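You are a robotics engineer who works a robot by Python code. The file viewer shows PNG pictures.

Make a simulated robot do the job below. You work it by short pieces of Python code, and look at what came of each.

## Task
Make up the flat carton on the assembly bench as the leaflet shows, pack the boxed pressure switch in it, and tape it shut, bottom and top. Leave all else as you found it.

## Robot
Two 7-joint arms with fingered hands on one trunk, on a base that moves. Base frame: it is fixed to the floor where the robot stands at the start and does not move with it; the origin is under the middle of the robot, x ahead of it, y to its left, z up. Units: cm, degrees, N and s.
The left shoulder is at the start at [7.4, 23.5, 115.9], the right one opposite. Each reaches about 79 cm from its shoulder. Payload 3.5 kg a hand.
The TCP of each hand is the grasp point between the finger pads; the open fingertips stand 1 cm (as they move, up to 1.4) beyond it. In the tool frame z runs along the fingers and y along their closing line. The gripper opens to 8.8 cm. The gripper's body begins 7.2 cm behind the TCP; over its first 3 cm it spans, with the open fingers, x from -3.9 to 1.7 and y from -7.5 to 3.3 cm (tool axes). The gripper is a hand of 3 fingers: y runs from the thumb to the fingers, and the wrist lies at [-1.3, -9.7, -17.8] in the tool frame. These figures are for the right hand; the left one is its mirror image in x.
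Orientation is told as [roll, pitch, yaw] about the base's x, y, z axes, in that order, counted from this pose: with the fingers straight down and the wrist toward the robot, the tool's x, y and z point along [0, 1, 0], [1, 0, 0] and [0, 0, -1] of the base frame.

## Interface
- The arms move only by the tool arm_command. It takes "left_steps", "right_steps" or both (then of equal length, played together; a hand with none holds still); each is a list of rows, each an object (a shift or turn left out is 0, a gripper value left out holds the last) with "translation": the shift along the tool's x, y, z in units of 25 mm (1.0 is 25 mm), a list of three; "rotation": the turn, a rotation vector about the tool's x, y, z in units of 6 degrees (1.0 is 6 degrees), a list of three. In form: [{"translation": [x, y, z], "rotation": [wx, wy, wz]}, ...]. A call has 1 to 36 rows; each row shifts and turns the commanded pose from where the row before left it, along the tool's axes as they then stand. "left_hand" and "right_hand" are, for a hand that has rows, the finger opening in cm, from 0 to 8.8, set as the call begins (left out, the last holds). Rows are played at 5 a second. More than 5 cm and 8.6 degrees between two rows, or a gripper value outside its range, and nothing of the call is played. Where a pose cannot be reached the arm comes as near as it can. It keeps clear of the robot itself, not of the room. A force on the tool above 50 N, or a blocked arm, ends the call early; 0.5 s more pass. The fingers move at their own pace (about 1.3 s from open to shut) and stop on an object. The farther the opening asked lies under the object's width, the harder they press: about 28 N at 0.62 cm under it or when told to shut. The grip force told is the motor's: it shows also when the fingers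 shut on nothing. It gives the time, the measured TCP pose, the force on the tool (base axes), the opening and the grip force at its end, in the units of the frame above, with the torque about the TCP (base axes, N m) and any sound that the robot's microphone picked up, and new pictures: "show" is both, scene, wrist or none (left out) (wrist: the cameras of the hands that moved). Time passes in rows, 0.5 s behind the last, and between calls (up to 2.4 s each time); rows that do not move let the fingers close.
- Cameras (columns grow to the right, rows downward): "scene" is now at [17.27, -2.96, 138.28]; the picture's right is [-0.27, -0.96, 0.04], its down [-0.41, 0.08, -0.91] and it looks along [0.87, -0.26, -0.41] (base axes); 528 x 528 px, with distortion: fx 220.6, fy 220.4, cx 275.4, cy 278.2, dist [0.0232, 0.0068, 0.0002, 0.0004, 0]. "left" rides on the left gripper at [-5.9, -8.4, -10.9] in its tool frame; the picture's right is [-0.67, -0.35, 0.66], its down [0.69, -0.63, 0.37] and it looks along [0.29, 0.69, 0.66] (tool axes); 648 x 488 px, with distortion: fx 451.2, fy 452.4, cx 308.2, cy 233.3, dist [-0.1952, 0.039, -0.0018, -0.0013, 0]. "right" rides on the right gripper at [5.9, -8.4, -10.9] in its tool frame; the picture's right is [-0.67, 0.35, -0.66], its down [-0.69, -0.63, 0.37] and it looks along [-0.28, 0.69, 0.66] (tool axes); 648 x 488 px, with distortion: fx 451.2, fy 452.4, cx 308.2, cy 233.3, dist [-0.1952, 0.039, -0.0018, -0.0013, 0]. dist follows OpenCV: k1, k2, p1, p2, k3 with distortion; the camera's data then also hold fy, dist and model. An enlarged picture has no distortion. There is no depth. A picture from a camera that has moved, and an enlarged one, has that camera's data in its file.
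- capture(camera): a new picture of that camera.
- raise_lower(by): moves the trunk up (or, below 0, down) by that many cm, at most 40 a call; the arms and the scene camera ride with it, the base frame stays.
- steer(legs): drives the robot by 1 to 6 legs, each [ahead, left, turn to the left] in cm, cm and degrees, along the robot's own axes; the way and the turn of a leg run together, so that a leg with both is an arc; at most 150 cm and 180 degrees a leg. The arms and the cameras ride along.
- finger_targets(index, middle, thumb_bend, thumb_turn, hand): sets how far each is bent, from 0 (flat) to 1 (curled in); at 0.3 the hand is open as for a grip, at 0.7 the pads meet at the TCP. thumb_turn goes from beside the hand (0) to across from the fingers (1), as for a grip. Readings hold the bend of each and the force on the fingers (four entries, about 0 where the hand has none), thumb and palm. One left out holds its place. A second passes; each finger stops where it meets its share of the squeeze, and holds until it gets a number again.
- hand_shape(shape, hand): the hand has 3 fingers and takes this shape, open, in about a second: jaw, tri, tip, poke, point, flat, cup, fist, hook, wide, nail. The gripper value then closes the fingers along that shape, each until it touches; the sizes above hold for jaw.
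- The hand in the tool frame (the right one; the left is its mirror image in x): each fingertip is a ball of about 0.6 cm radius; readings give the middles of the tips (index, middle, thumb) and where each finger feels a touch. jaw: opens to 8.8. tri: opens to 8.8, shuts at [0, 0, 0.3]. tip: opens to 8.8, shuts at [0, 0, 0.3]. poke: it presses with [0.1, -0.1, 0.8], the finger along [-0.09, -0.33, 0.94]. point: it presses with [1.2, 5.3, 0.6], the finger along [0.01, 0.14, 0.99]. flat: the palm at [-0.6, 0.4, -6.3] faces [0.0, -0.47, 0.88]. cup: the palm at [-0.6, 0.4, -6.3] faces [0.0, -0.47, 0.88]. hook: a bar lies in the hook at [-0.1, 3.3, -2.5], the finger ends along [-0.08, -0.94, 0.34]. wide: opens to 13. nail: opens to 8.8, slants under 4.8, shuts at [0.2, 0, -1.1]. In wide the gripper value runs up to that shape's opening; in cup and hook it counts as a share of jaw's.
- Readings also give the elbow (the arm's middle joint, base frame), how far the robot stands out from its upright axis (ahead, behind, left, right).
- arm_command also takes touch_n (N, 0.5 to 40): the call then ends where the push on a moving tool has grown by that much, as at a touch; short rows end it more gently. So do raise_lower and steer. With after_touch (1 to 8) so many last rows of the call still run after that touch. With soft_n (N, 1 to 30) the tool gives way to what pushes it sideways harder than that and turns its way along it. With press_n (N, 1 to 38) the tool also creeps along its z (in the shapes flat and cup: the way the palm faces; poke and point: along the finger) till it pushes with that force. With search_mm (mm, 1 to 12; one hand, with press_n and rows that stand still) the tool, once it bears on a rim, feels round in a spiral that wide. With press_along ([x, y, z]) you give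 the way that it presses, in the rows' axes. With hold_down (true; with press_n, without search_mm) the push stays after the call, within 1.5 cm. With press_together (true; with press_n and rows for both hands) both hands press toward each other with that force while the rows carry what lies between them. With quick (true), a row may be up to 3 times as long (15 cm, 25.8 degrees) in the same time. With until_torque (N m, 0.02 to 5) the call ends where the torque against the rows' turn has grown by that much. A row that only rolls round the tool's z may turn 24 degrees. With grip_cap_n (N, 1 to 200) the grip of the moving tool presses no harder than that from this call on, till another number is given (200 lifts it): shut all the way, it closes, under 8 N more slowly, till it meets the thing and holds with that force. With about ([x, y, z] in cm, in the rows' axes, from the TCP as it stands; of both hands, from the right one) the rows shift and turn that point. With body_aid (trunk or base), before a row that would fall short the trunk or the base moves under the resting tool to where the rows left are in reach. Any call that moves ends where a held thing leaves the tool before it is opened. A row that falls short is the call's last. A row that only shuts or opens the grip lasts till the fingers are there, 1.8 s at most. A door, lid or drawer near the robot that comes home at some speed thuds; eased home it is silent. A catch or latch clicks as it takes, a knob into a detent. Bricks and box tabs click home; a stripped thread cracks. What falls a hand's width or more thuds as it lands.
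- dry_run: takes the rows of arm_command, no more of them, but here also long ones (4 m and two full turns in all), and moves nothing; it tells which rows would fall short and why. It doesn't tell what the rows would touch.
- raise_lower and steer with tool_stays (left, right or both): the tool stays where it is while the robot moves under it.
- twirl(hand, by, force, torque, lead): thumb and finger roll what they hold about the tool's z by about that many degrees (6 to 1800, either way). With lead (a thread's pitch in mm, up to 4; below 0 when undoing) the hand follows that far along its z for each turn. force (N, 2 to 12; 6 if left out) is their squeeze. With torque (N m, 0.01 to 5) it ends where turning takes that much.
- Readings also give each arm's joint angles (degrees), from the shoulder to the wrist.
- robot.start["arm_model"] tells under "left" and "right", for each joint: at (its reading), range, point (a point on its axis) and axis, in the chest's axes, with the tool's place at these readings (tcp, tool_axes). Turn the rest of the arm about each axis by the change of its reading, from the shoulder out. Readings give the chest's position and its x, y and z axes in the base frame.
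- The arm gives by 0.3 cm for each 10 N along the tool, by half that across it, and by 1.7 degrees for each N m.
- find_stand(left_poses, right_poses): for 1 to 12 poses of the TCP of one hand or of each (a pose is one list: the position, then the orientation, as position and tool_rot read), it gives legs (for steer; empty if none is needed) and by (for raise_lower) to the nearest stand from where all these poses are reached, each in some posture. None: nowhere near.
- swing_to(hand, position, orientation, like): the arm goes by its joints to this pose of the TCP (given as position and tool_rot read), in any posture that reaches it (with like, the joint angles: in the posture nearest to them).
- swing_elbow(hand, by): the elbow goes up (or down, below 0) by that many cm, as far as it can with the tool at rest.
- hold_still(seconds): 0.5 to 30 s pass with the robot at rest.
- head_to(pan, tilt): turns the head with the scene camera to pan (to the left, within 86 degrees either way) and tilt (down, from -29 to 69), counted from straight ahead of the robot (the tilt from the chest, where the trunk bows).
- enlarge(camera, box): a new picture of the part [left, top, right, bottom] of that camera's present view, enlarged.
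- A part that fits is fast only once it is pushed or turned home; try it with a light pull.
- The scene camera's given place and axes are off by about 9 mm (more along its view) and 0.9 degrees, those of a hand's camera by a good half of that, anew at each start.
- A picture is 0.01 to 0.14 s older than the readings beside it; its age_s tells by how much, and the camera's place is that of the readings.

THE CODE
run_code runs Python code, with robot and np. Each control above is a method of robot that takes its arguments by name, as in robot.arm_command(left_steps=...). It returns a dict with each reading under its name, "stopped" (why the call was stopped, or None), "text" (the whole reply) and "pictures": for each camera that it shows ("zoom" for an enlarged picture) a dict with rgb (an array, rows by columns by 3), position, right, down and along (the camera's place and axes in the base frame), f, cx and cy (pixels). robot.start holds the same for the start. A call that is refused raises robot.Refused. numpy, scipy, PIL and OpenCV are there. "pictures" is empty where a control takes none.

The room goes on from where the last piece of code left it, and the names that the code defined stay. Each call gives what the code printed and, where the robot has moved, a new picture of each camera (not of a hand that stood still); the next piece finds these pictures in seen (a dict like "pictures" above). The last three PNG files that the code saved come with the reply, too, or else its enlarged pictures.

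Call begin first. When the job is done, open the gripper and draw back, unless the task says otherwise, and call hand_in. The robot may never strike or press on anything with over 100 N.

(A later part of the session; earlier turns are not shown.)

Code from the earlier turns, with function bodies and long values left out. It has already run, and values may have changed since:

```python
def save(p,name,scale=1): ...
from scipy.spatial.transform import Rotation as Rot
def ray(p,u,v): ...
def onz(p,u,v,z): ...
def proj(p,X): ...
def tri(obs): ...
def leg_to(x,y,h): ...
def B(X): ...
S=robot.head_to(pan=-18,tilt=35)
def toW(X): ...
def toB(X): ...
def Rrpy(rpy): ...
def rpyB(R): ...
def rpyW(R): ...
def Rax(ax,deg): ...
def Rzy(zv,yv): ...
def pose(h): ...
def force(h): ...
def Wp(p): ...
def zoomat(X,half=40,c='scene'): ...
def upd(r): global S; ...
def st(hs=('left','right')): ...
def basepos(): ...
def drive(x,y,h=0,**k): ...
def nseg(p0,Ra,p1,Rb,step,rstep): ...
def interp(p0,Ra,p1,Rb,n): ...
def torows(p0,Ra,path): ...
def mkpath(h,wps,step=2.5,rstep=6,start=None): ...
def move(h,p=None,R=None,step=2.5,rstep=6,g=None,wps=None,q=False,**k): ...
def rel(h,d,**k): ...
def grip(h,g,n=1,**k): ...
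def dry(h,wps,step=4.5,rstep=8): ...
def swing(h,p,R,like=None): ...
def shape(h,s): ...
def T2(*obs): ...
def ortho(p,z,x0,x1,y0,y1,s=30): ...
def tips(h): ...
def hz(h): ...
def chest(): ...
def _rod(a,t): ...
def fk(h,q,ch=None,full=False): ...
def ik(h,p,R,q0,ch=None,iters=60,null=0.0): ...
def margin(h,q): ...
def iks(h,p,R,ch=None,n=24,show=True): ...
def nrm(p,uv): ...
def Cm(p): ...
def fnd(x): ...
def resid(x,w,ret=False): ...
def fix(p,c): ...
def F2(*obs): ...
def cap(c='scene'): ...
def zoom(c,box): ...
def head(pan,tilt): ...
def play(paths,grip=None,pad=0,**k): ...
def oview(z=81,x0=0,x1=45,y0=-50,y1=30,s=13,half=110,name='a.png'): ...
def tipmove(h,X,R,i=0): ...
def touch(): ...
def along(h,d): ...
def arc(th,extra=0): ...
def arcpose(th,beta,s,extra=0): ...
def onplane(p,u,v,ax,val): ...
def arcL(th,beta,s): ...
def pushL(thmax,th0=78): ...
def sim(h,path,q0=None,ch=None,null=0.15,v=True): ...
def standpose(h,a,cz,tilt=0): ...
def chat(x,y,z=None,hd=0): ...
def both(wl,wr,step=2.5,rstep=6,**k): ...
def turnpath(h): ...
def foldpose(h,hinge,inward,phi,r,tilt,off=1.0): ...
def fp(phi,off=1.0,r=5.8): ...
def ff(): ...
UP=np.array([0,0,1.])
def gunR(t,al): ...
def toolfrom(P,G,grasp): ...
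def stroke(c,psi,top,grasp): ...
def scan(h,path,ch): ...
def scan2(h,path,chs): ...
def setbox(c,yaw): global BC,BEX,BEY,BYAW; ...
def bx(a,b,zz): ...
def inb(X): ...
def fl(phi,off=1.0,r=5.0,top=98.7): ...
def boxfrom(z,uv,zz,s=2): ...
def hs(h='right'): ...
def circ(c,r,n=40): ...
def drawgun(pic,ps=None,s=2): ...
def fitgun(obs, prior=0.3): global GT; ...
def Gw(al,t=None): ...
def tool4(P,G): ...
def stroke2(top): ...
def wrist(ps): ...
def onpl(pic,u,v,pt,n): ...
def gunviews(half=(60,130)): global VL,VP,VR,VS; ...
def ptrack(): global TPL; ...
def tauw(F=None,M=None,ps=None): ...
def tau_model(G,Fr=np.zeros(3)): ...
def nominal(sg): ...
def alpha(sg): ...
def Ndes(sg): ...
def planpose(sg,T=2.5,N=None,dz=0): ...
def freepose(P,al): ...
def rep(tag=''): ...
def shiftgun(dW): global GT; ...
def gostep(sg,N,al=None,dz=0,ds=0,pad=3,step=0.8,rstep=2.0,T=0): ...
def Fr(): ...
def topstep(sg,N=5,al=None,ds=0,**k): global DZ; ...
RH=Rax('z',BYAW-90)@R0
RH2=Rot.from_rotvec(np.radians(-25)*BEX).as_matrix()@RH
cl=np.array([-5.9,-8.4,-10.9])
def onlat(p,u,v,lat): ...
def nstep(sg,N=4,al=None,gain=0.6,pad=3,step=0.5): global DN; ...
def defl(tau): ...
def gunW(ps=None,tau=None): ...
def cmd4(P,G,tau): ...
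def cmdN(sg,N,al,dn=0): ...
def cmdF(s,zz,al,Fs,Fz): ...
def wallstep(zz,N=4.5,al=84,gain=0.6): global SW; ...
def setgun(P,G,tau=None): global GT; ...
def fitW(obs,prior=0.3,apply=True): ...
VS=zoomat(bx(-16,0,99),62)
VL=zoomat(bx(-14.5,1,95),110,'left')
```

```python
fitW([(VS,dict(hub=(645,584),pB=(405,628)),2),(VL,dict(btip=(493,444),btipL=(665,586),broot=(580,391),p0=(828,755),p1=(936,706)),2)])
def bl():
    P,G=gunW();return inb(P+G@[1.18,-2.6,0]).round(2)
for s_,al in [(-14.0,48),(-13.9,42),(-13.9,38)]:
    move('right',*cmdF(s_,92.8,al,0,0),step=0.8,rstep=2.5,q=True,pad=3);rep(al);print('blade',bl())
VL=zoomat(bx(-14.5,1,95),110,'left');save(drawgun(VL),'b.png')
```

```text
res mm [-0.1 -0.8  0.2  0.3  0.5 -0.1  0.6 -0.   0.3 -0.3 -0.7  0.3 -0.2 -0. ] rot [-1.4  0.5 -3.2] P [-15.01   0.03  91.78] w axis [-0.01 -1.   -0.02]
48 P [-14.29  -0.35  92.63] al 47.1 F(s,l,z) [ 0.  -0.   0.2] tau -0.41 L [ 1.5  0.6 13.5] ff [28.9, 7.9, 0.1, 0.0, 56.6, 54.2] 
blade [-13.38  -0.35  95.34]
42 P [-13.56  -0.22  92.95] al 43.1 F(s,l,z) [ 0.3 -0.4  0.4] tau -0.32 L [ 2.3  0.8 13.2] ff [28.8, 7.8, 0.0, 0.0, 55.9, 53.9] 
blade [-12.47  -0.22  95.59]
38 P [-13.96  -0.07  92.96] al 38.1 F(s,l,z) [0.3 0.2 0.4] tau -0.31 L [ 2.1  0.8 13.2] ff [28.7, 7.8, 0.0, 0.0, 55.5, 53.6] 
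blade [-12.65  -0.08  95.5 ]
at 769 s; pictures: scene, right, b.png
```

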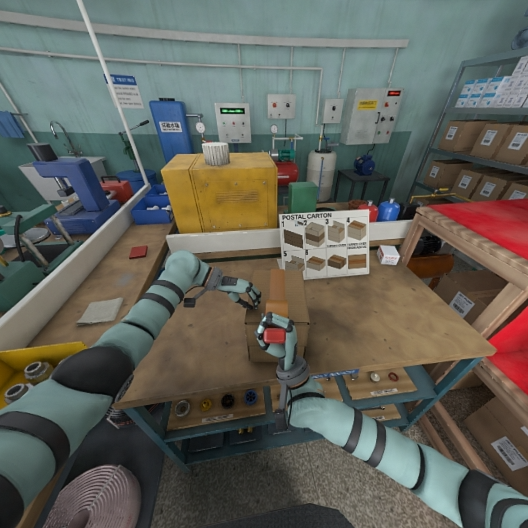

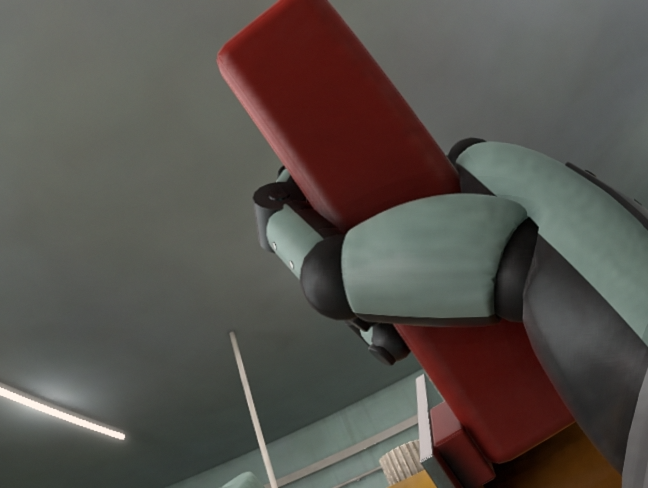

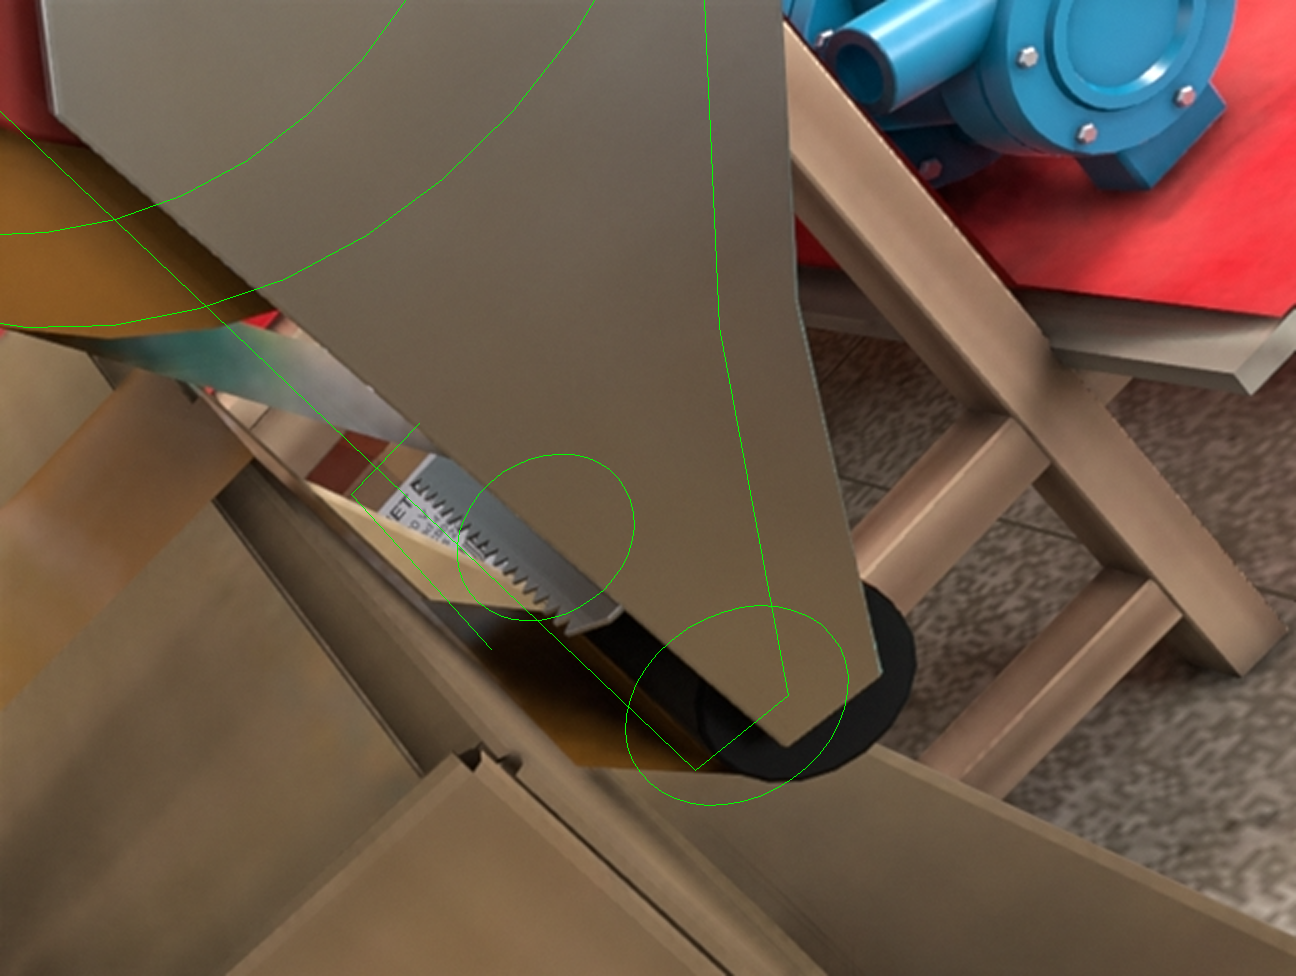

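```python
fitW([(VL,dict(btip=(412,487),btipL=(568,634),p0=(787,746),p1=(880,671),pC=(55,113)),2)],prior=1.0)
keys0=set(S.keys())
for Fs in [0,-0.7,-1.5,-2.3]:
    move('right',*cmdF(-13.45,92.6,37,Fs,0),step=0.4,rstep=1.5,q=True,pad=3);rep(Fs);print('blade',bl(),{k:S[k] for k in set(S.keys())-keys0})
    if Fr()[0]<-2.6: break
VL=zoomat(bx(-14.5,1,95),110,'left');save(drawgun(VL),'b.png')
```

```text
res mm [ 0.1 -0.1  0.8  0.2 -0.4  0.3 -0.3 -0.1 -0.2 -0.3] rot [ 0.7 -0.4 -2.6] P [-14.73  -0.04  92.5 ] w axis [ 0.01 -1.   -0.  ]
0 P [-14.36  -0.19  91.88] al 34.4 F(s,l,z) [-1.1  0.2  0.3] tau -0.46 L [ 1.8  1.1 13.6] ff [29.2, 8.0, 0.1, 0.0, 57.2, 53.7] 
blade [-12.88  -0.19  94.33] {'heard': 'snap'}
-0.7 P [-14.98  -0.11  91.84] al 32.4 F(s,l,z) [-1.9  0.3 -0.4] tau -0.71 L [ 1.4 -0.4 13. ] ff [30.7, 8.5, 0.1, 0.0, 61.4, 55.3] 
blade [-13.42  -0.12  94.23] {}
-1.5 P [-15.81  -0.15  91.41] al 30.0 F(s,l,z) [-5.3  0.6  1.6] tau -0.96 L [ 2.3 -0.6 12.2] ff [32.7, 9.6, 0.0, 0.1, 65.1, 56.6] 
blade [-14.15  -0.17  93.73] {}
at 773 s; pictures: scene, right, b.png
```

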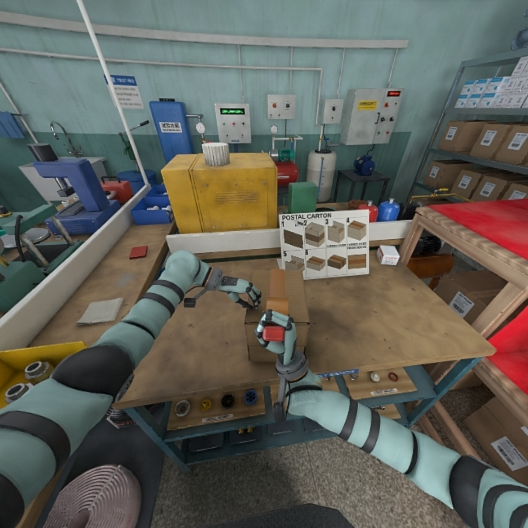

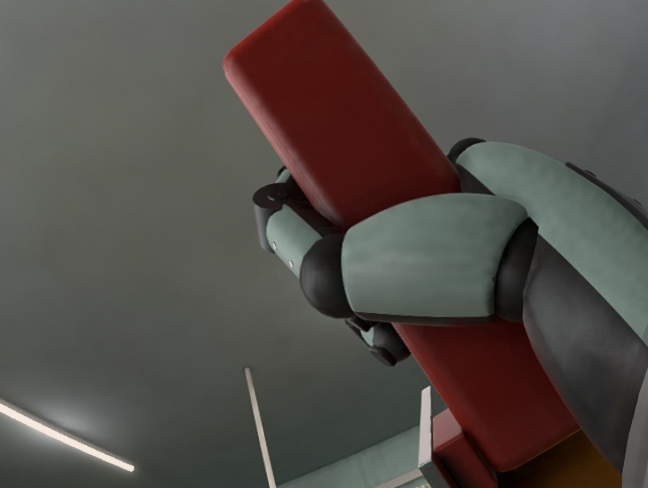

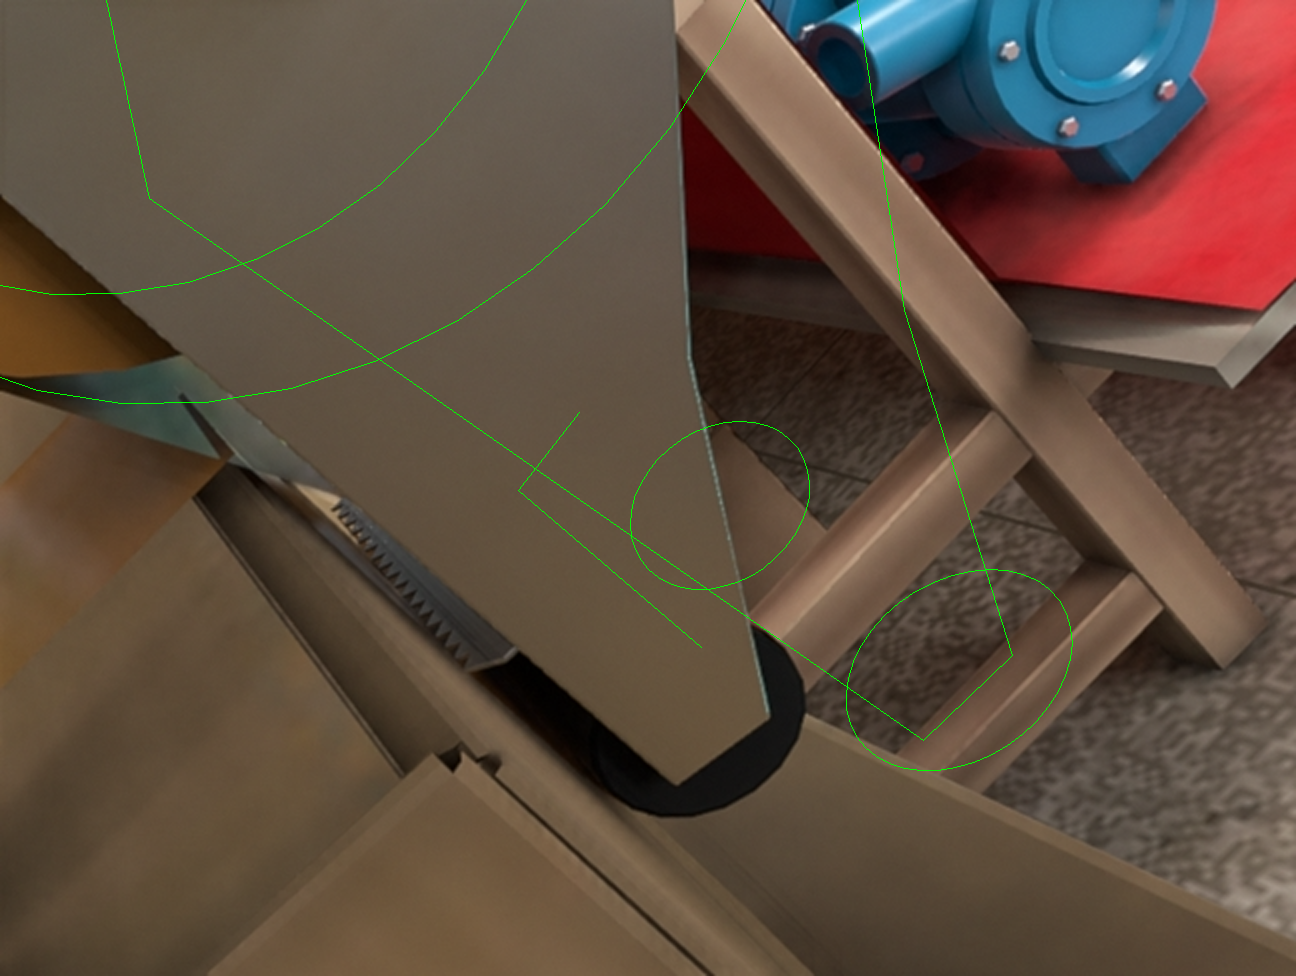

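```python
HEARD=[]
def upd(r):
    global S
    S=r
    if r.get('heard'): HEARD.append((r['t'],r['heard']));print('HEARD',r['heard'])
    return r
rel('right',-2.5*BEX,step=0.6,pad=2,q=True);rep()
rel('right',-3*BEX,step=1,pad=2,q=True);rep()
VL=zoomat(bx(-16,1,95),120,'left');save(drawgun(VL),'b.png')
```

```text
P [-14.2   -0.11  93.78] al 41.9 F(s,l,z) [-0.  -0.1  0.5] tau -0.37 L [ 1.  -0.5 13.1] ff [29.3, 7.6, 0.0, 0.0, 55.3, 53.2] 
 P [-16.95  -0.18  93.82] al 42.8 F(s,l,z) [-0.1  0.3  0.1] tau -0.32 L [ 1.4  0.3 13.2] ff [32.0, 15.2, 0.1, 0.0, 54.7, 63.9]
at 775 s; pictures: scene, right, b.png
```

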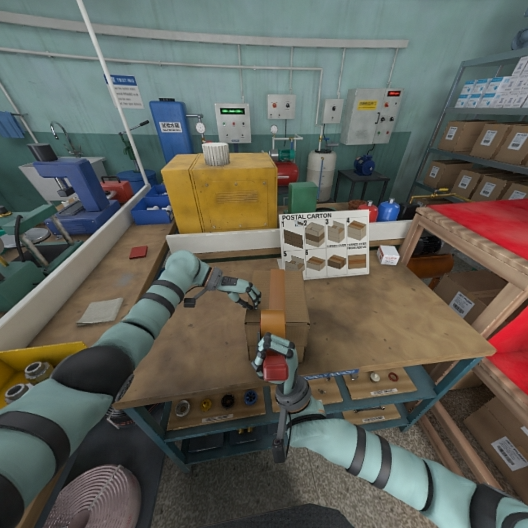

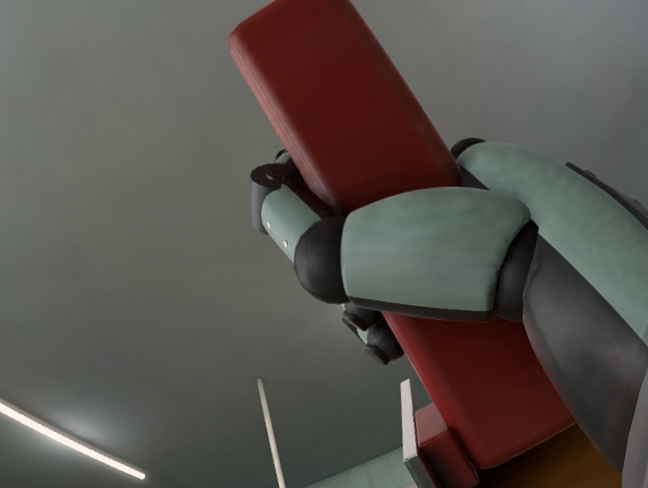

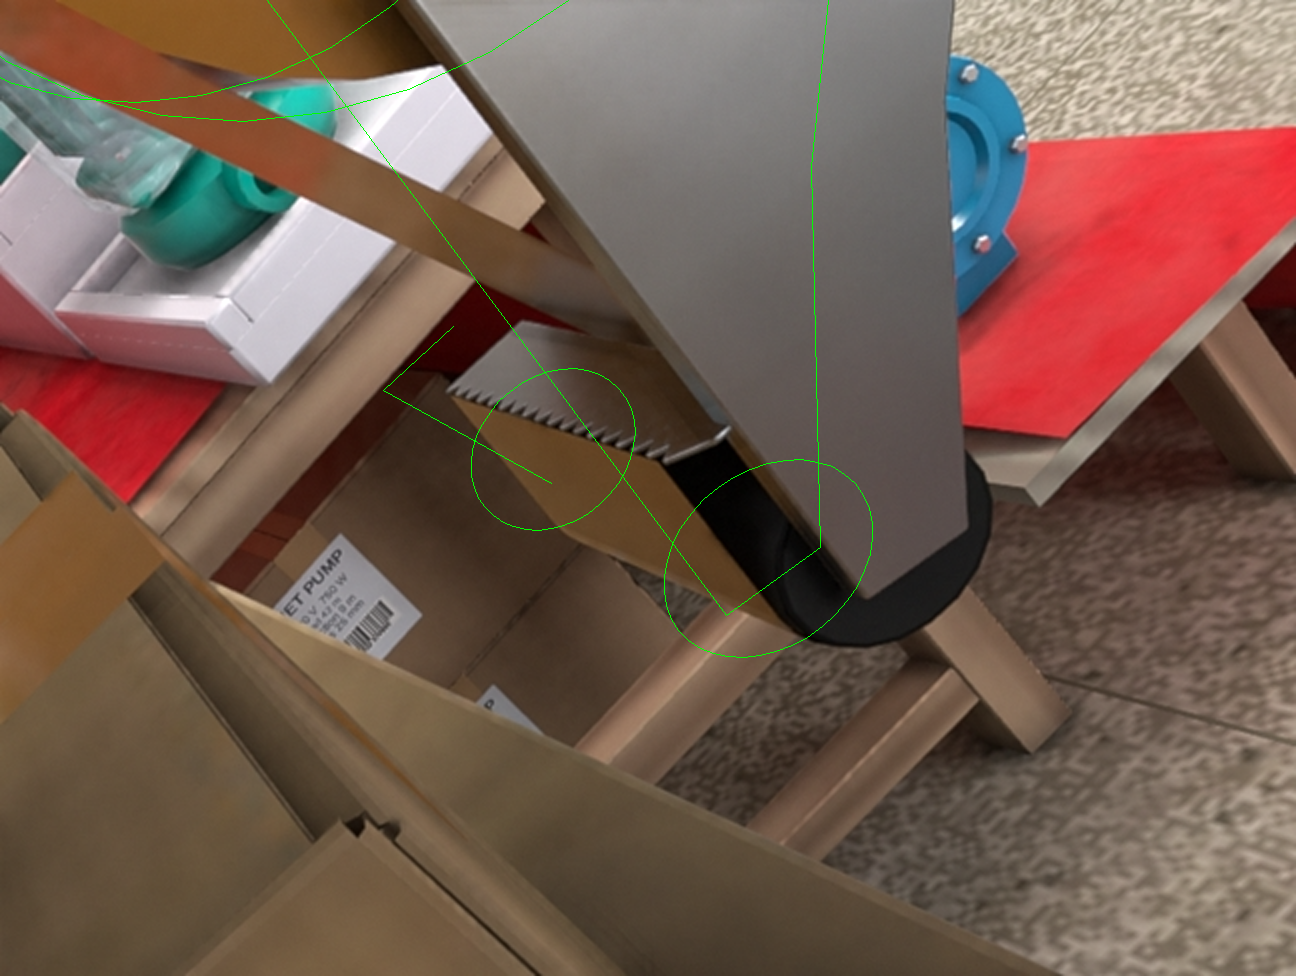

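```python
fitW([(VL,dict(btip=(448,391),btipL=(668,460),broot=(520,321),p0=(868,598),p1=(967,525)),2)],prior=1.0)
def freeB(s,l,zz,al): return freepose(bx(s,l,zz),al)
wps=[freeB(-19,-4,97,38),freeB(-18,-14,100,25),freeB(-10,-24,100,10)]
dry('right',wps)
move('right',wps=wps,step=2,rstep=4,q=True,pad=2);rep()
rel('left',[0,0,2],step=0.7,q=True);move('left',bx(-10,18,106),RH2,q=True)
z=zoomat(bx(-3,0,96),60);save(z,'b.png',2)
```

```text
res mm [ 0.2 -0.1  0.3  0.2  0.1 -0.2 -0.5  0.3 -0.1 -0.3] rot [ 2.1 -3.3 -1.3] P [-17.61   1.18  93.84] w axis [ 0.07 -1.   -0.02]
every row is in reach
right fingertips at the last pose, as now bent (base frame): [[202.0, -50.5, 121.7], [202.4, -50.4, 120.6], [202.5, -50.4, 126.1]]
 P [ -9.86 -23.79 100.16] al 10.4 F(s,l,z) [ 0.  -0.1  0.1] tau -0.17 L [ 0.6  0.7 12.3] ff [30.6, 15.0, 0.0, 0.0, 52.2, 62.2]
at 783 s; pictures: scene, right, left, b.png
```

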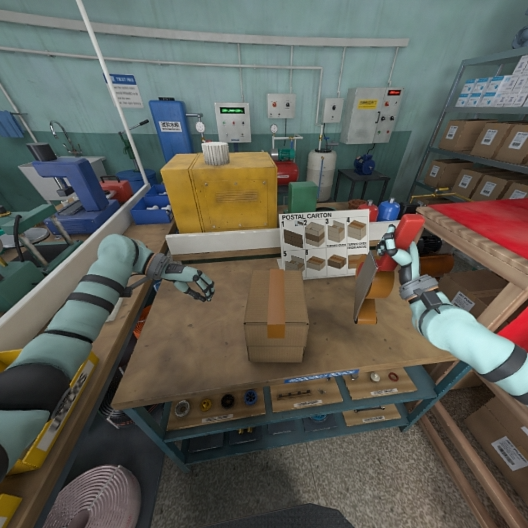

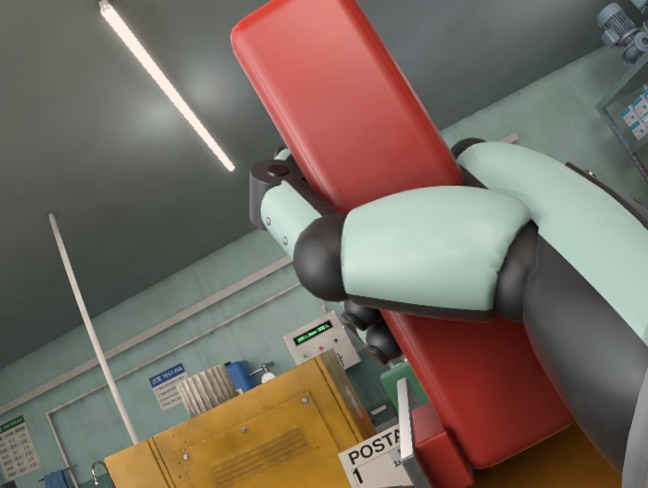

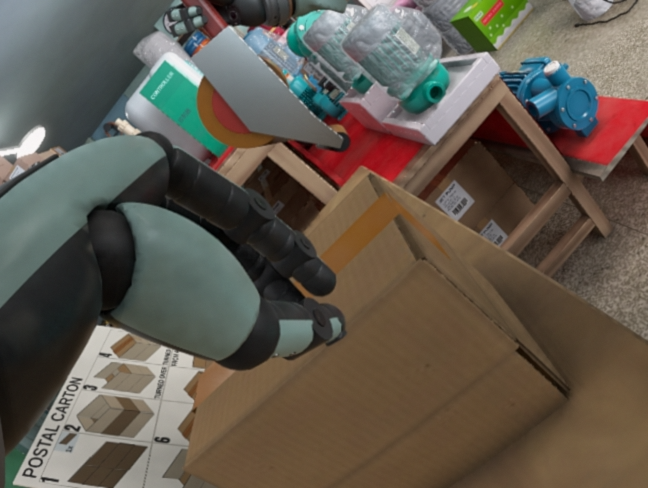

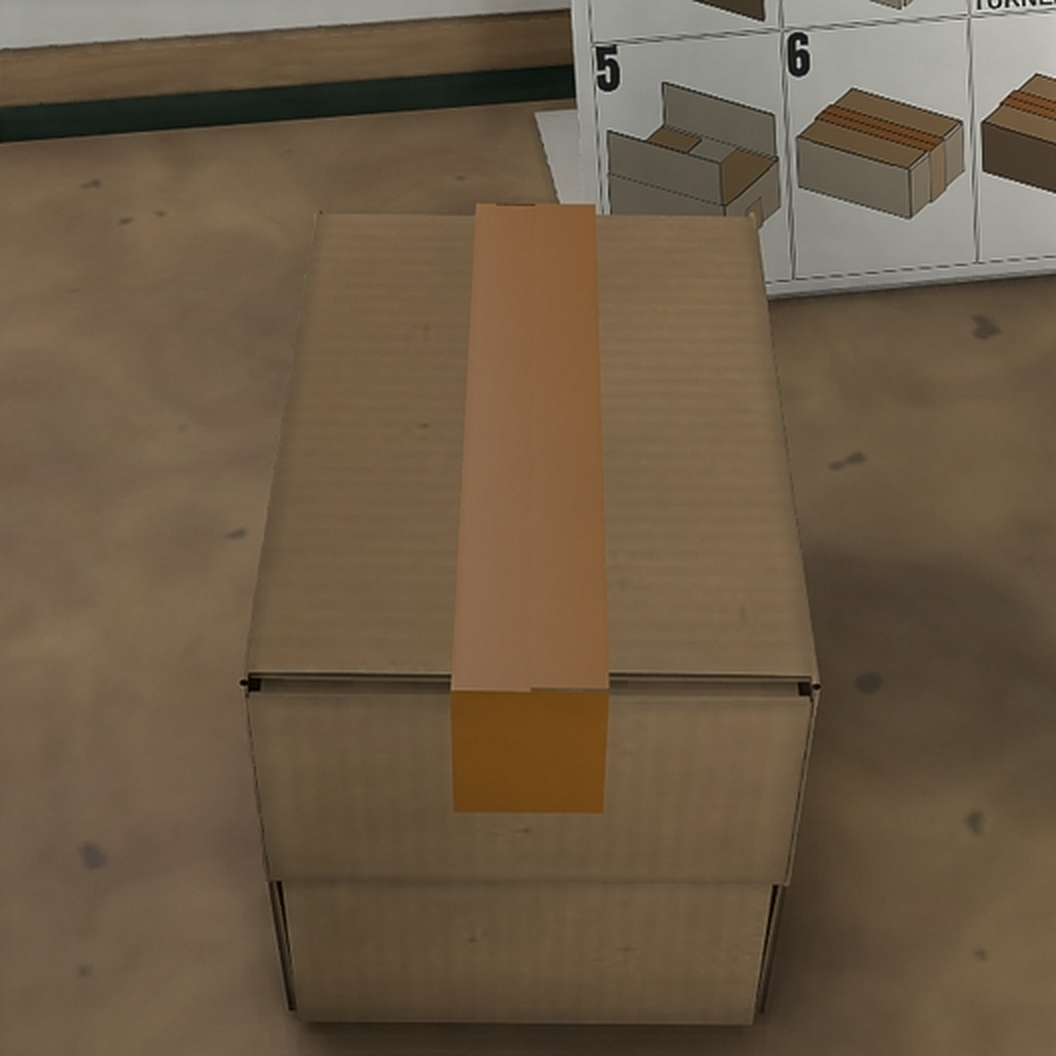

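```python
rng=np.random.default_rng(0)
ch=chat(-29,20);T_=bx(12,0,96.5);q0=np.array(S['left_joint angles'],float)
CR=np.array([[-0.67,-0.35,0.66],[0.69,-0.63,0.37],[0.29,0.69,0.66]])
import time;t0=time.time();cands=[]
while time.time()-t0<40 and len(cands)<60:
    C=bx(rng.uniform(16,22),rng.uniform(12,28),rng.uniform(100,114))
    uv=np.array([rng.uniform(380,560),rng.uniform(80,400)]);dc=np.array([(uv[0]-308)/451,(uv[1]-233)/451,1]);dt=CR.T@dc;dt/=np.linalg.norm(dt)
    d=T_-C;d/=np.linalg.norm(d)
    R=Rot.from_rotvec(d*rng.uniform(0,6.28)).as_matrix()@Rot.align_vectors([d],[dt])[0].as_matrix()
    p=C-R@cl;w_=p+R@[1.3,-9.7,-17.8]
    pb=inb(p)
    if np.linalg.norm(w_-np.array([-22,43,122]))>57: continue
    if pb[2]<103 and pb[1]<14 or pb[2]<88: continue
    q,e,ps=ik('left',p,R,q0,ch,40,0.1)
    if e<0.2: cands.append((np.degrees(np.arcsin(-d@BEX)),np.abs(q-q0).max(),margin('left',q),p,R,q,uv,inb(C)))
cands.sort(key=lambda c:-c[0]+c[1]/20)
for c in cands[:8]: print(round(c[0]),round(c[1]),round(c[2]),inb(c[3]).round(0),rpyW(c[4]).round(0),c[5].round(0),c[6].round(0),c[7].round(0))
```

```text
15 137 1 [ 11.   0. 103.] [ 58.  40. 172.] [  84.   -3.    2.   12.   92. -110. -171.] [416. 195.] [ 17.  13. 109.]
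14 132 6 [ 11.   0. 104.] [ 62.  41. 174.] [  80.   -2.    1.   21.   96. -114. -166.] [426. 162.] [ 17.  13. 110.]
14 137 1 [ 10.   3. 106.] [ 58.  49. 160.] [  79.    0.   -1.   27.  100. -125. -171.] [434. 182.] [ 17.  14. 113.]
13 129 9 [ 13.   1. 107.] [  76.   35. -168.] [  77.   -1.    9.   25.   99. -111. -163.] [414. 100.] [ 17.  16. 109.]
12 124 14 [ 11.   2. 104.] [ 57.  39. 175.] [  77.   -0.   -4.   26.   98. -115. -158.] [413. 221.] [ 16.  15. 110.]
12 124 9 [ 12.   2. 104.] [ 35.  39. 165.] [  90.   -4.  -13.   11.   90. -108. -158.] [384. 243.] [ 16.  12. 113.]
13 136 2 [  9.   5. 109.] [  88.   44. -179.] [  76.    1.   21.   24.  108. -136. -170.] [489.  87.] [ 17.  17. 110.]
12 128 10 [ 10.   1. 107.] [ 63.  47. 170.] [  75.   -0.   -4.   36.  104. -121. -162.] [437. 127.] [ 17.  13. 113.]
at 783 s; pictures: none, as the robot has not moved
```

```python
c=cands[4];pv_,Rv_=c[3],c[4]
drive(-29,20)
wps=[(bx(2,14,112),RH2),(pv_+UP*7-BEX*3,Rv_),(pv_+UP*1.0,Rv_)]
sim('left',mkpath('left',wps,2.5,6));dry('left',wps)
```

```text
base [-44.88  20.95   0.  ] stopped in leg 1: the robot was blocked (no touch is felt but through what it carries); the commanded pose is now the measured one
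left worst err 19.31 min margin 7 end q [  82.    1.   40.   20.   48. -109. -165.] elbow [-11.  38. 120.]
left hand would fall short: row 2, 3, 4, 5, 6, 7, 8, 9, 10, 11, 12, 13, 14, 15, 16, 17, 18, 19 (row 2: the arm is stretched; short by 1.7 cm and 0.0 degrees; no clear posture reaches the last pose from here; it does with the base 20.0 cm ahead and 0.0 to the left; with body_aid the robot looks for a place from which the rows are in reach)
left fingertips at the last pose, as now bent (base frame): [[220.0, -22.8, 103.7], [219.5, -23.6, 104.7], [220.9, -22.7, 105.1]]
at 787 s; pictures: scene, left
```

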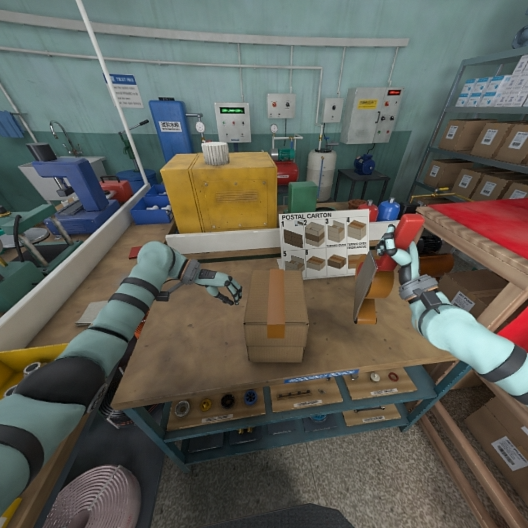

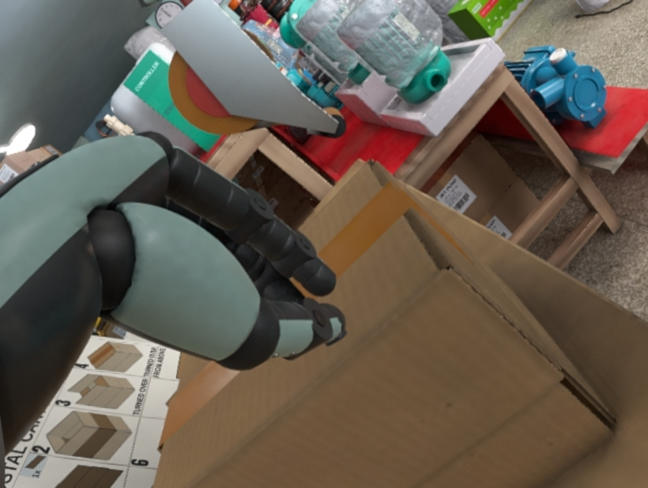

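```python
print(S['text']);st();print(inb(pose('left')[0]),basepos())
t=toB([-29,20,0]);print(leg_to(t[0],t[1],19))
```

```text
t: 787.3
left_position: [199.1, -17.31, 103.38]
left_tool_rot: [0.0, -24.7, -80.3]
left_force: [0.7, -0.6, -0.1]
left_moment: [0.03, 0.01, -0.03]
left_gripper_width: 0.36
left_finger_force: 0.1
left_shape: jaw
left_bend: [0.68, 0.69, 0.68, 1.0]
left_finger forces: [0.1, 0.1, 0.1, 0.1, 0.0, 0.1]
left_fingertips: [[-0.48, 0.73, 0.41], [0.9, 0.68, 0.29], [-0.02, -0.81, 0.18]]
left_joint angles: [61.1, 16.0, -13.7, 50.2, 124.2, -108.4, -40.2]
left_elbow: [168.73, -3.49, 111.84]
right_position: [204.6, -47.68, 122.51]
right_tool_rot: [100.2, -32.9, -26.2]
right_force: [0.6, 0.4, -3.9]
right_moment: [0.13, 0.06, 0.01]
right_gripper_width: 3.0
right_finger_force: 80.1
right_shape: fingers
right_bend: [0.91, 0.91, 0.87, 0.58]
right_finger forces: [30.5, 15.2, 0.0, 0.0, 52.2, 62.5]
right_fingertips: [[0.38, -1.29, -3.43], [-0.63, -1.54, -3.43], [3.82, 1.59, -2.68]]
right_touch: [[0.99, 1.94, -6.15], [-0.82, -1.4, -3.7], [2.81, -1.29, -4.43]]
right_joint angles: [12.1, 62.0, -13.6, 119.2, 102.1, 28.9, 8.2]
right_elbow: [172.76, -82.27, 109.88]
trunk travel left (down, up): [-31.8, 13.6]
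robot x, y, heading: [147.56, -38.08, 19.0]
stands out: [65.3, 26.1, 32.9, 57.9]
chest position: [146.6, -38.76, 124.28]
chest axes: [[0.9443, 0.3247, -0.0541], [-0.3251, 0.9457, 0.0014], [0.0516, 0.0162, 0.9985]]
head pan, tilt: [-8.1, 35.1]
stops so far: 1
stopped in leg 1: the robot was blocked (no touch is felt but through what it carries); the commanded pose is now the measured one
left p [ 10.62  23.81 103.38] rpy [  0.  -24.7 -99.3] F [ 0.47 -0.8  -0.1 ] M [ 0.03 -0.   -0.03] w 0.36 gf 0.1 elb [-14.  47. 112.]
right p [  5.93  -6.69 122.51] rpy [100.2 -32.9 -45.2] F [ 0.7   0.18 -3.9 ] M [0.14 0.01 0.01] w 3.0 gf 80.1 elb [-35. -29. 110.]
STOPPED stopped in leg 1: the robot was blocked (no touch is felt but through what it carries); the commanded pose is now the measured one
[ -8.51  11.27 103.38] [-44.88  20.95   0.  ]
[np.float64(15.876914306293331), np.float64(-0.953815769479978), 0.0]
at 787 s; pictures: none, as the robot has not moved
```

```python
head(45,45);save(cap('scene'),'a.png',2)
head(0,68);save(cap('scene'),'b.png',2)
head(-8,35);st('left')
```

```text
left p [ 10.61  23.83 103.42] rpy [  0.  -24.7 -99.2] F [ 0.56 -0.51 -0.8 ] M [-0.01 -0.01  0.03] w 0.36 gf 0.1 elb [-14.  47. 112.]
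at 792 s; pictures: scene, a.png, b.png
```

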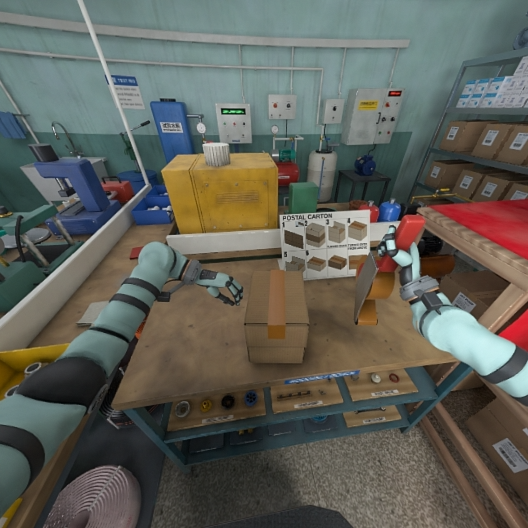

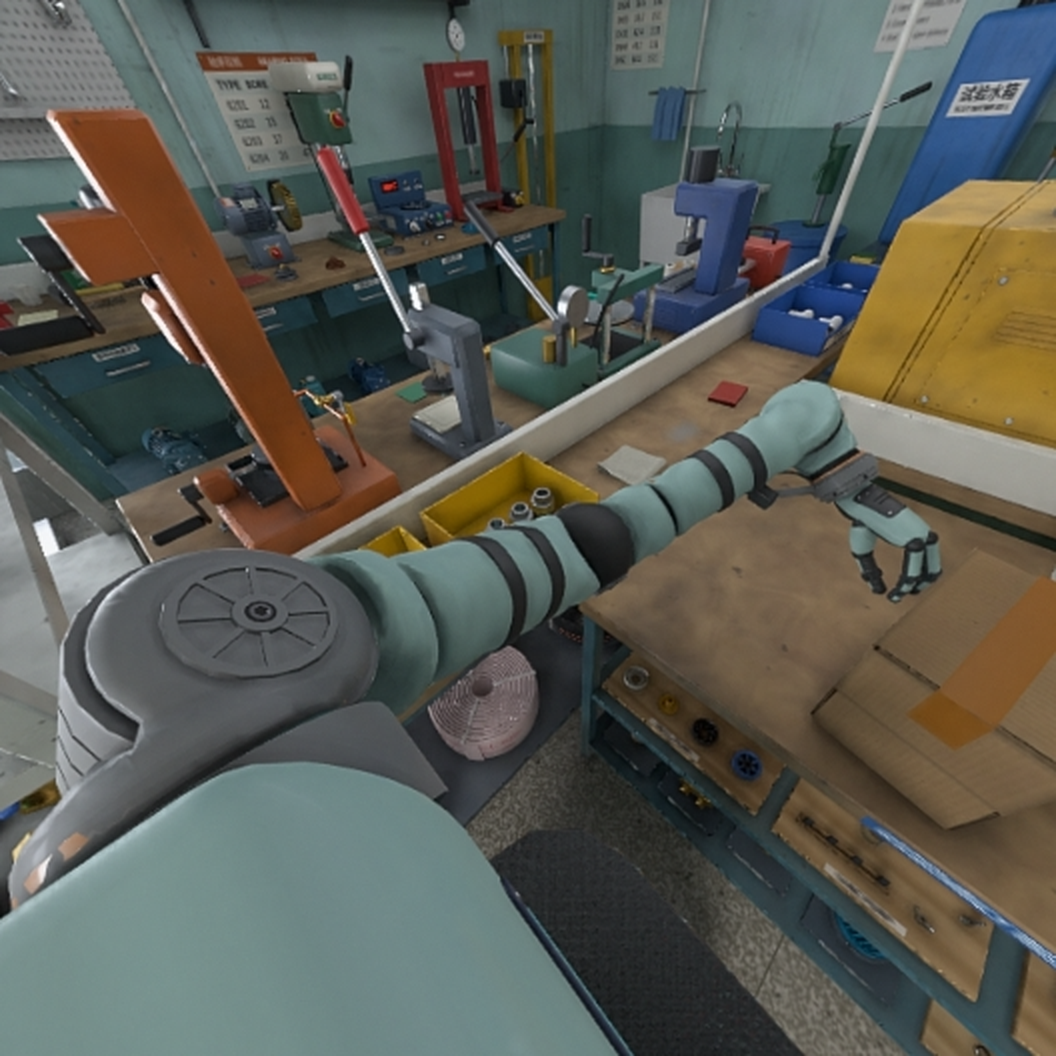

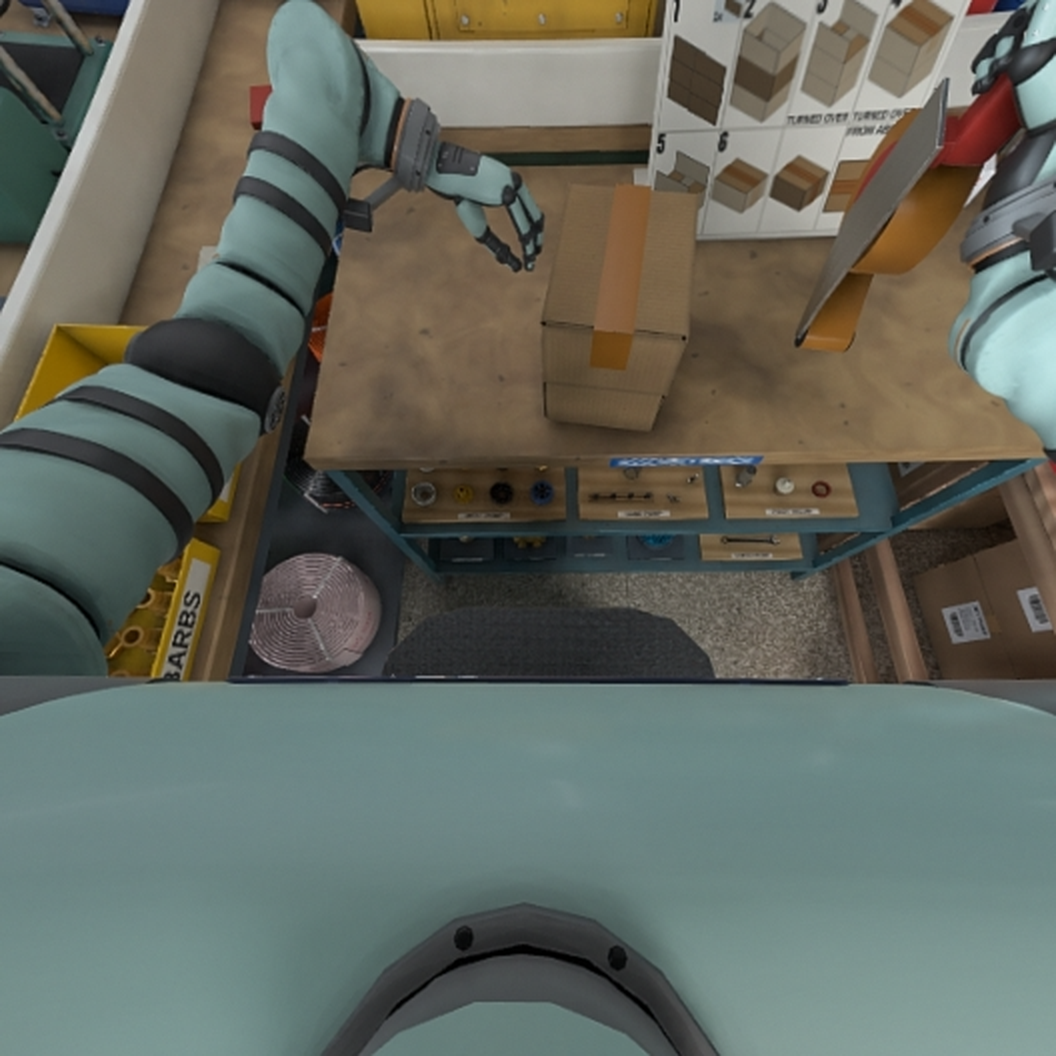

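```python
move('left',bx(-9,13,113),RH);print(S['left_joint angles'])
drive(-42,19);st()
```

```text
left p [ 10.34  25.53 112.92] rpy [  0.1   0.1 -99. ] F [-0.07 -0.82 -1.1 ] M [-0.01  0.01  0.  ] w 0.36 gf 0.0 elb [-11.  48. 120.]
[76.2, 23.2, -26.6, 58.0, 126.0, -120.7, -14.8]
base [-44.18  20.15  -0.1 ] stopped in leg 1: the robot was blocked (no touch is felt but through what it carries); the commanded pose is now the measured one
left p [ 11.21  25.01 113.15] rpy [  0.   -0.1 -99.1] F [-0.67 -0.4  -0.1 ] M [0.   0.01 0.05] w 0.36 gf 0.0 elb [-10.  47. 120.]
right p [  6.72  -7.13 122.56] rpy [100.2 -32.9 -45.2] F [-0.16 -0.47 -2.7 ] M [ 0.17 -0.03  0.01] w 3.01 gf 79.9 elb [-35. -30. 110.]
STOPPED stopped in leg 1: the robot was blocked (no touch is felt but through what it carries); the commanded pose is now the measured one
at 796 s; pictures: scene, right, left
```

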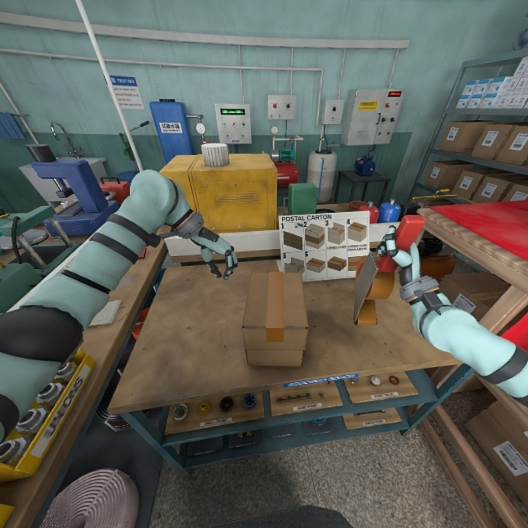

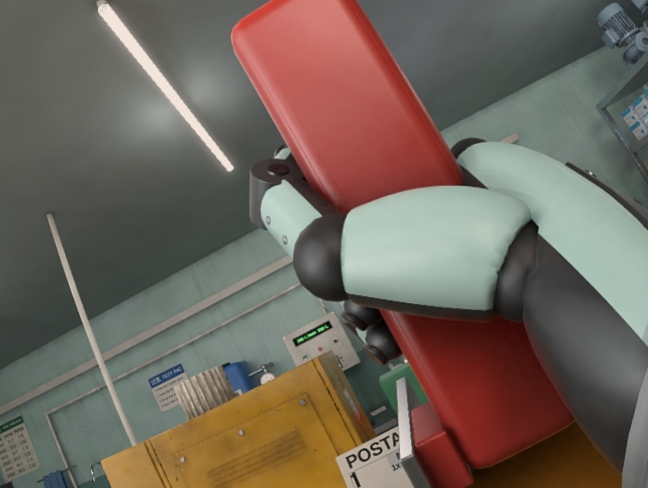

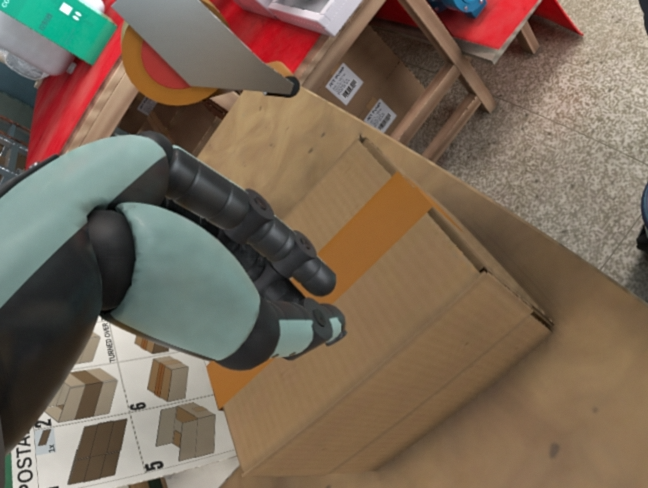

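```python
print(S['text'][-600:])
head(35,69);save(cap('scene'),'a.png',2)
head(-45,69);save(cap('scene'),'b.png',2)
head(-30,35);save(zoomat(gunW()[0]+UP*12,70),'c.png',2)
```

```text
0.95, 2.0, -6.08], [-0.78, -1.36, -3.73], [2.8, -1.15, -4.37]]
right_joint angles: [12.1, 62.0, -13.6, 119.3, 102.2, 28.9, 8.1]
right_elbow: [173.89, -82.92, 110.11]
trunk travel left (down, up): [-31.8, 13.6]
robot x, y, heading: [148.48, -38.61, 18.9]
stands out: [62.9, 26.1, 34.4, 57.8]
chest position: [147.59, -38.75, 124.19]
chest axes: [[0.9443, 0.3246, -0.0533], [-0.3251, 0.9457, 0.0008], [0.0507, 0.0166, 0.9986]]
head pan, tilt: [-7.9, 34.9]
stops so far: 2
stopped in leg 1: the robot was blocked (no touch is felt but through what it carries); the commanded pose is now the measured one
at 801 s; pictures: scene, a.png, b.png, c.png
```

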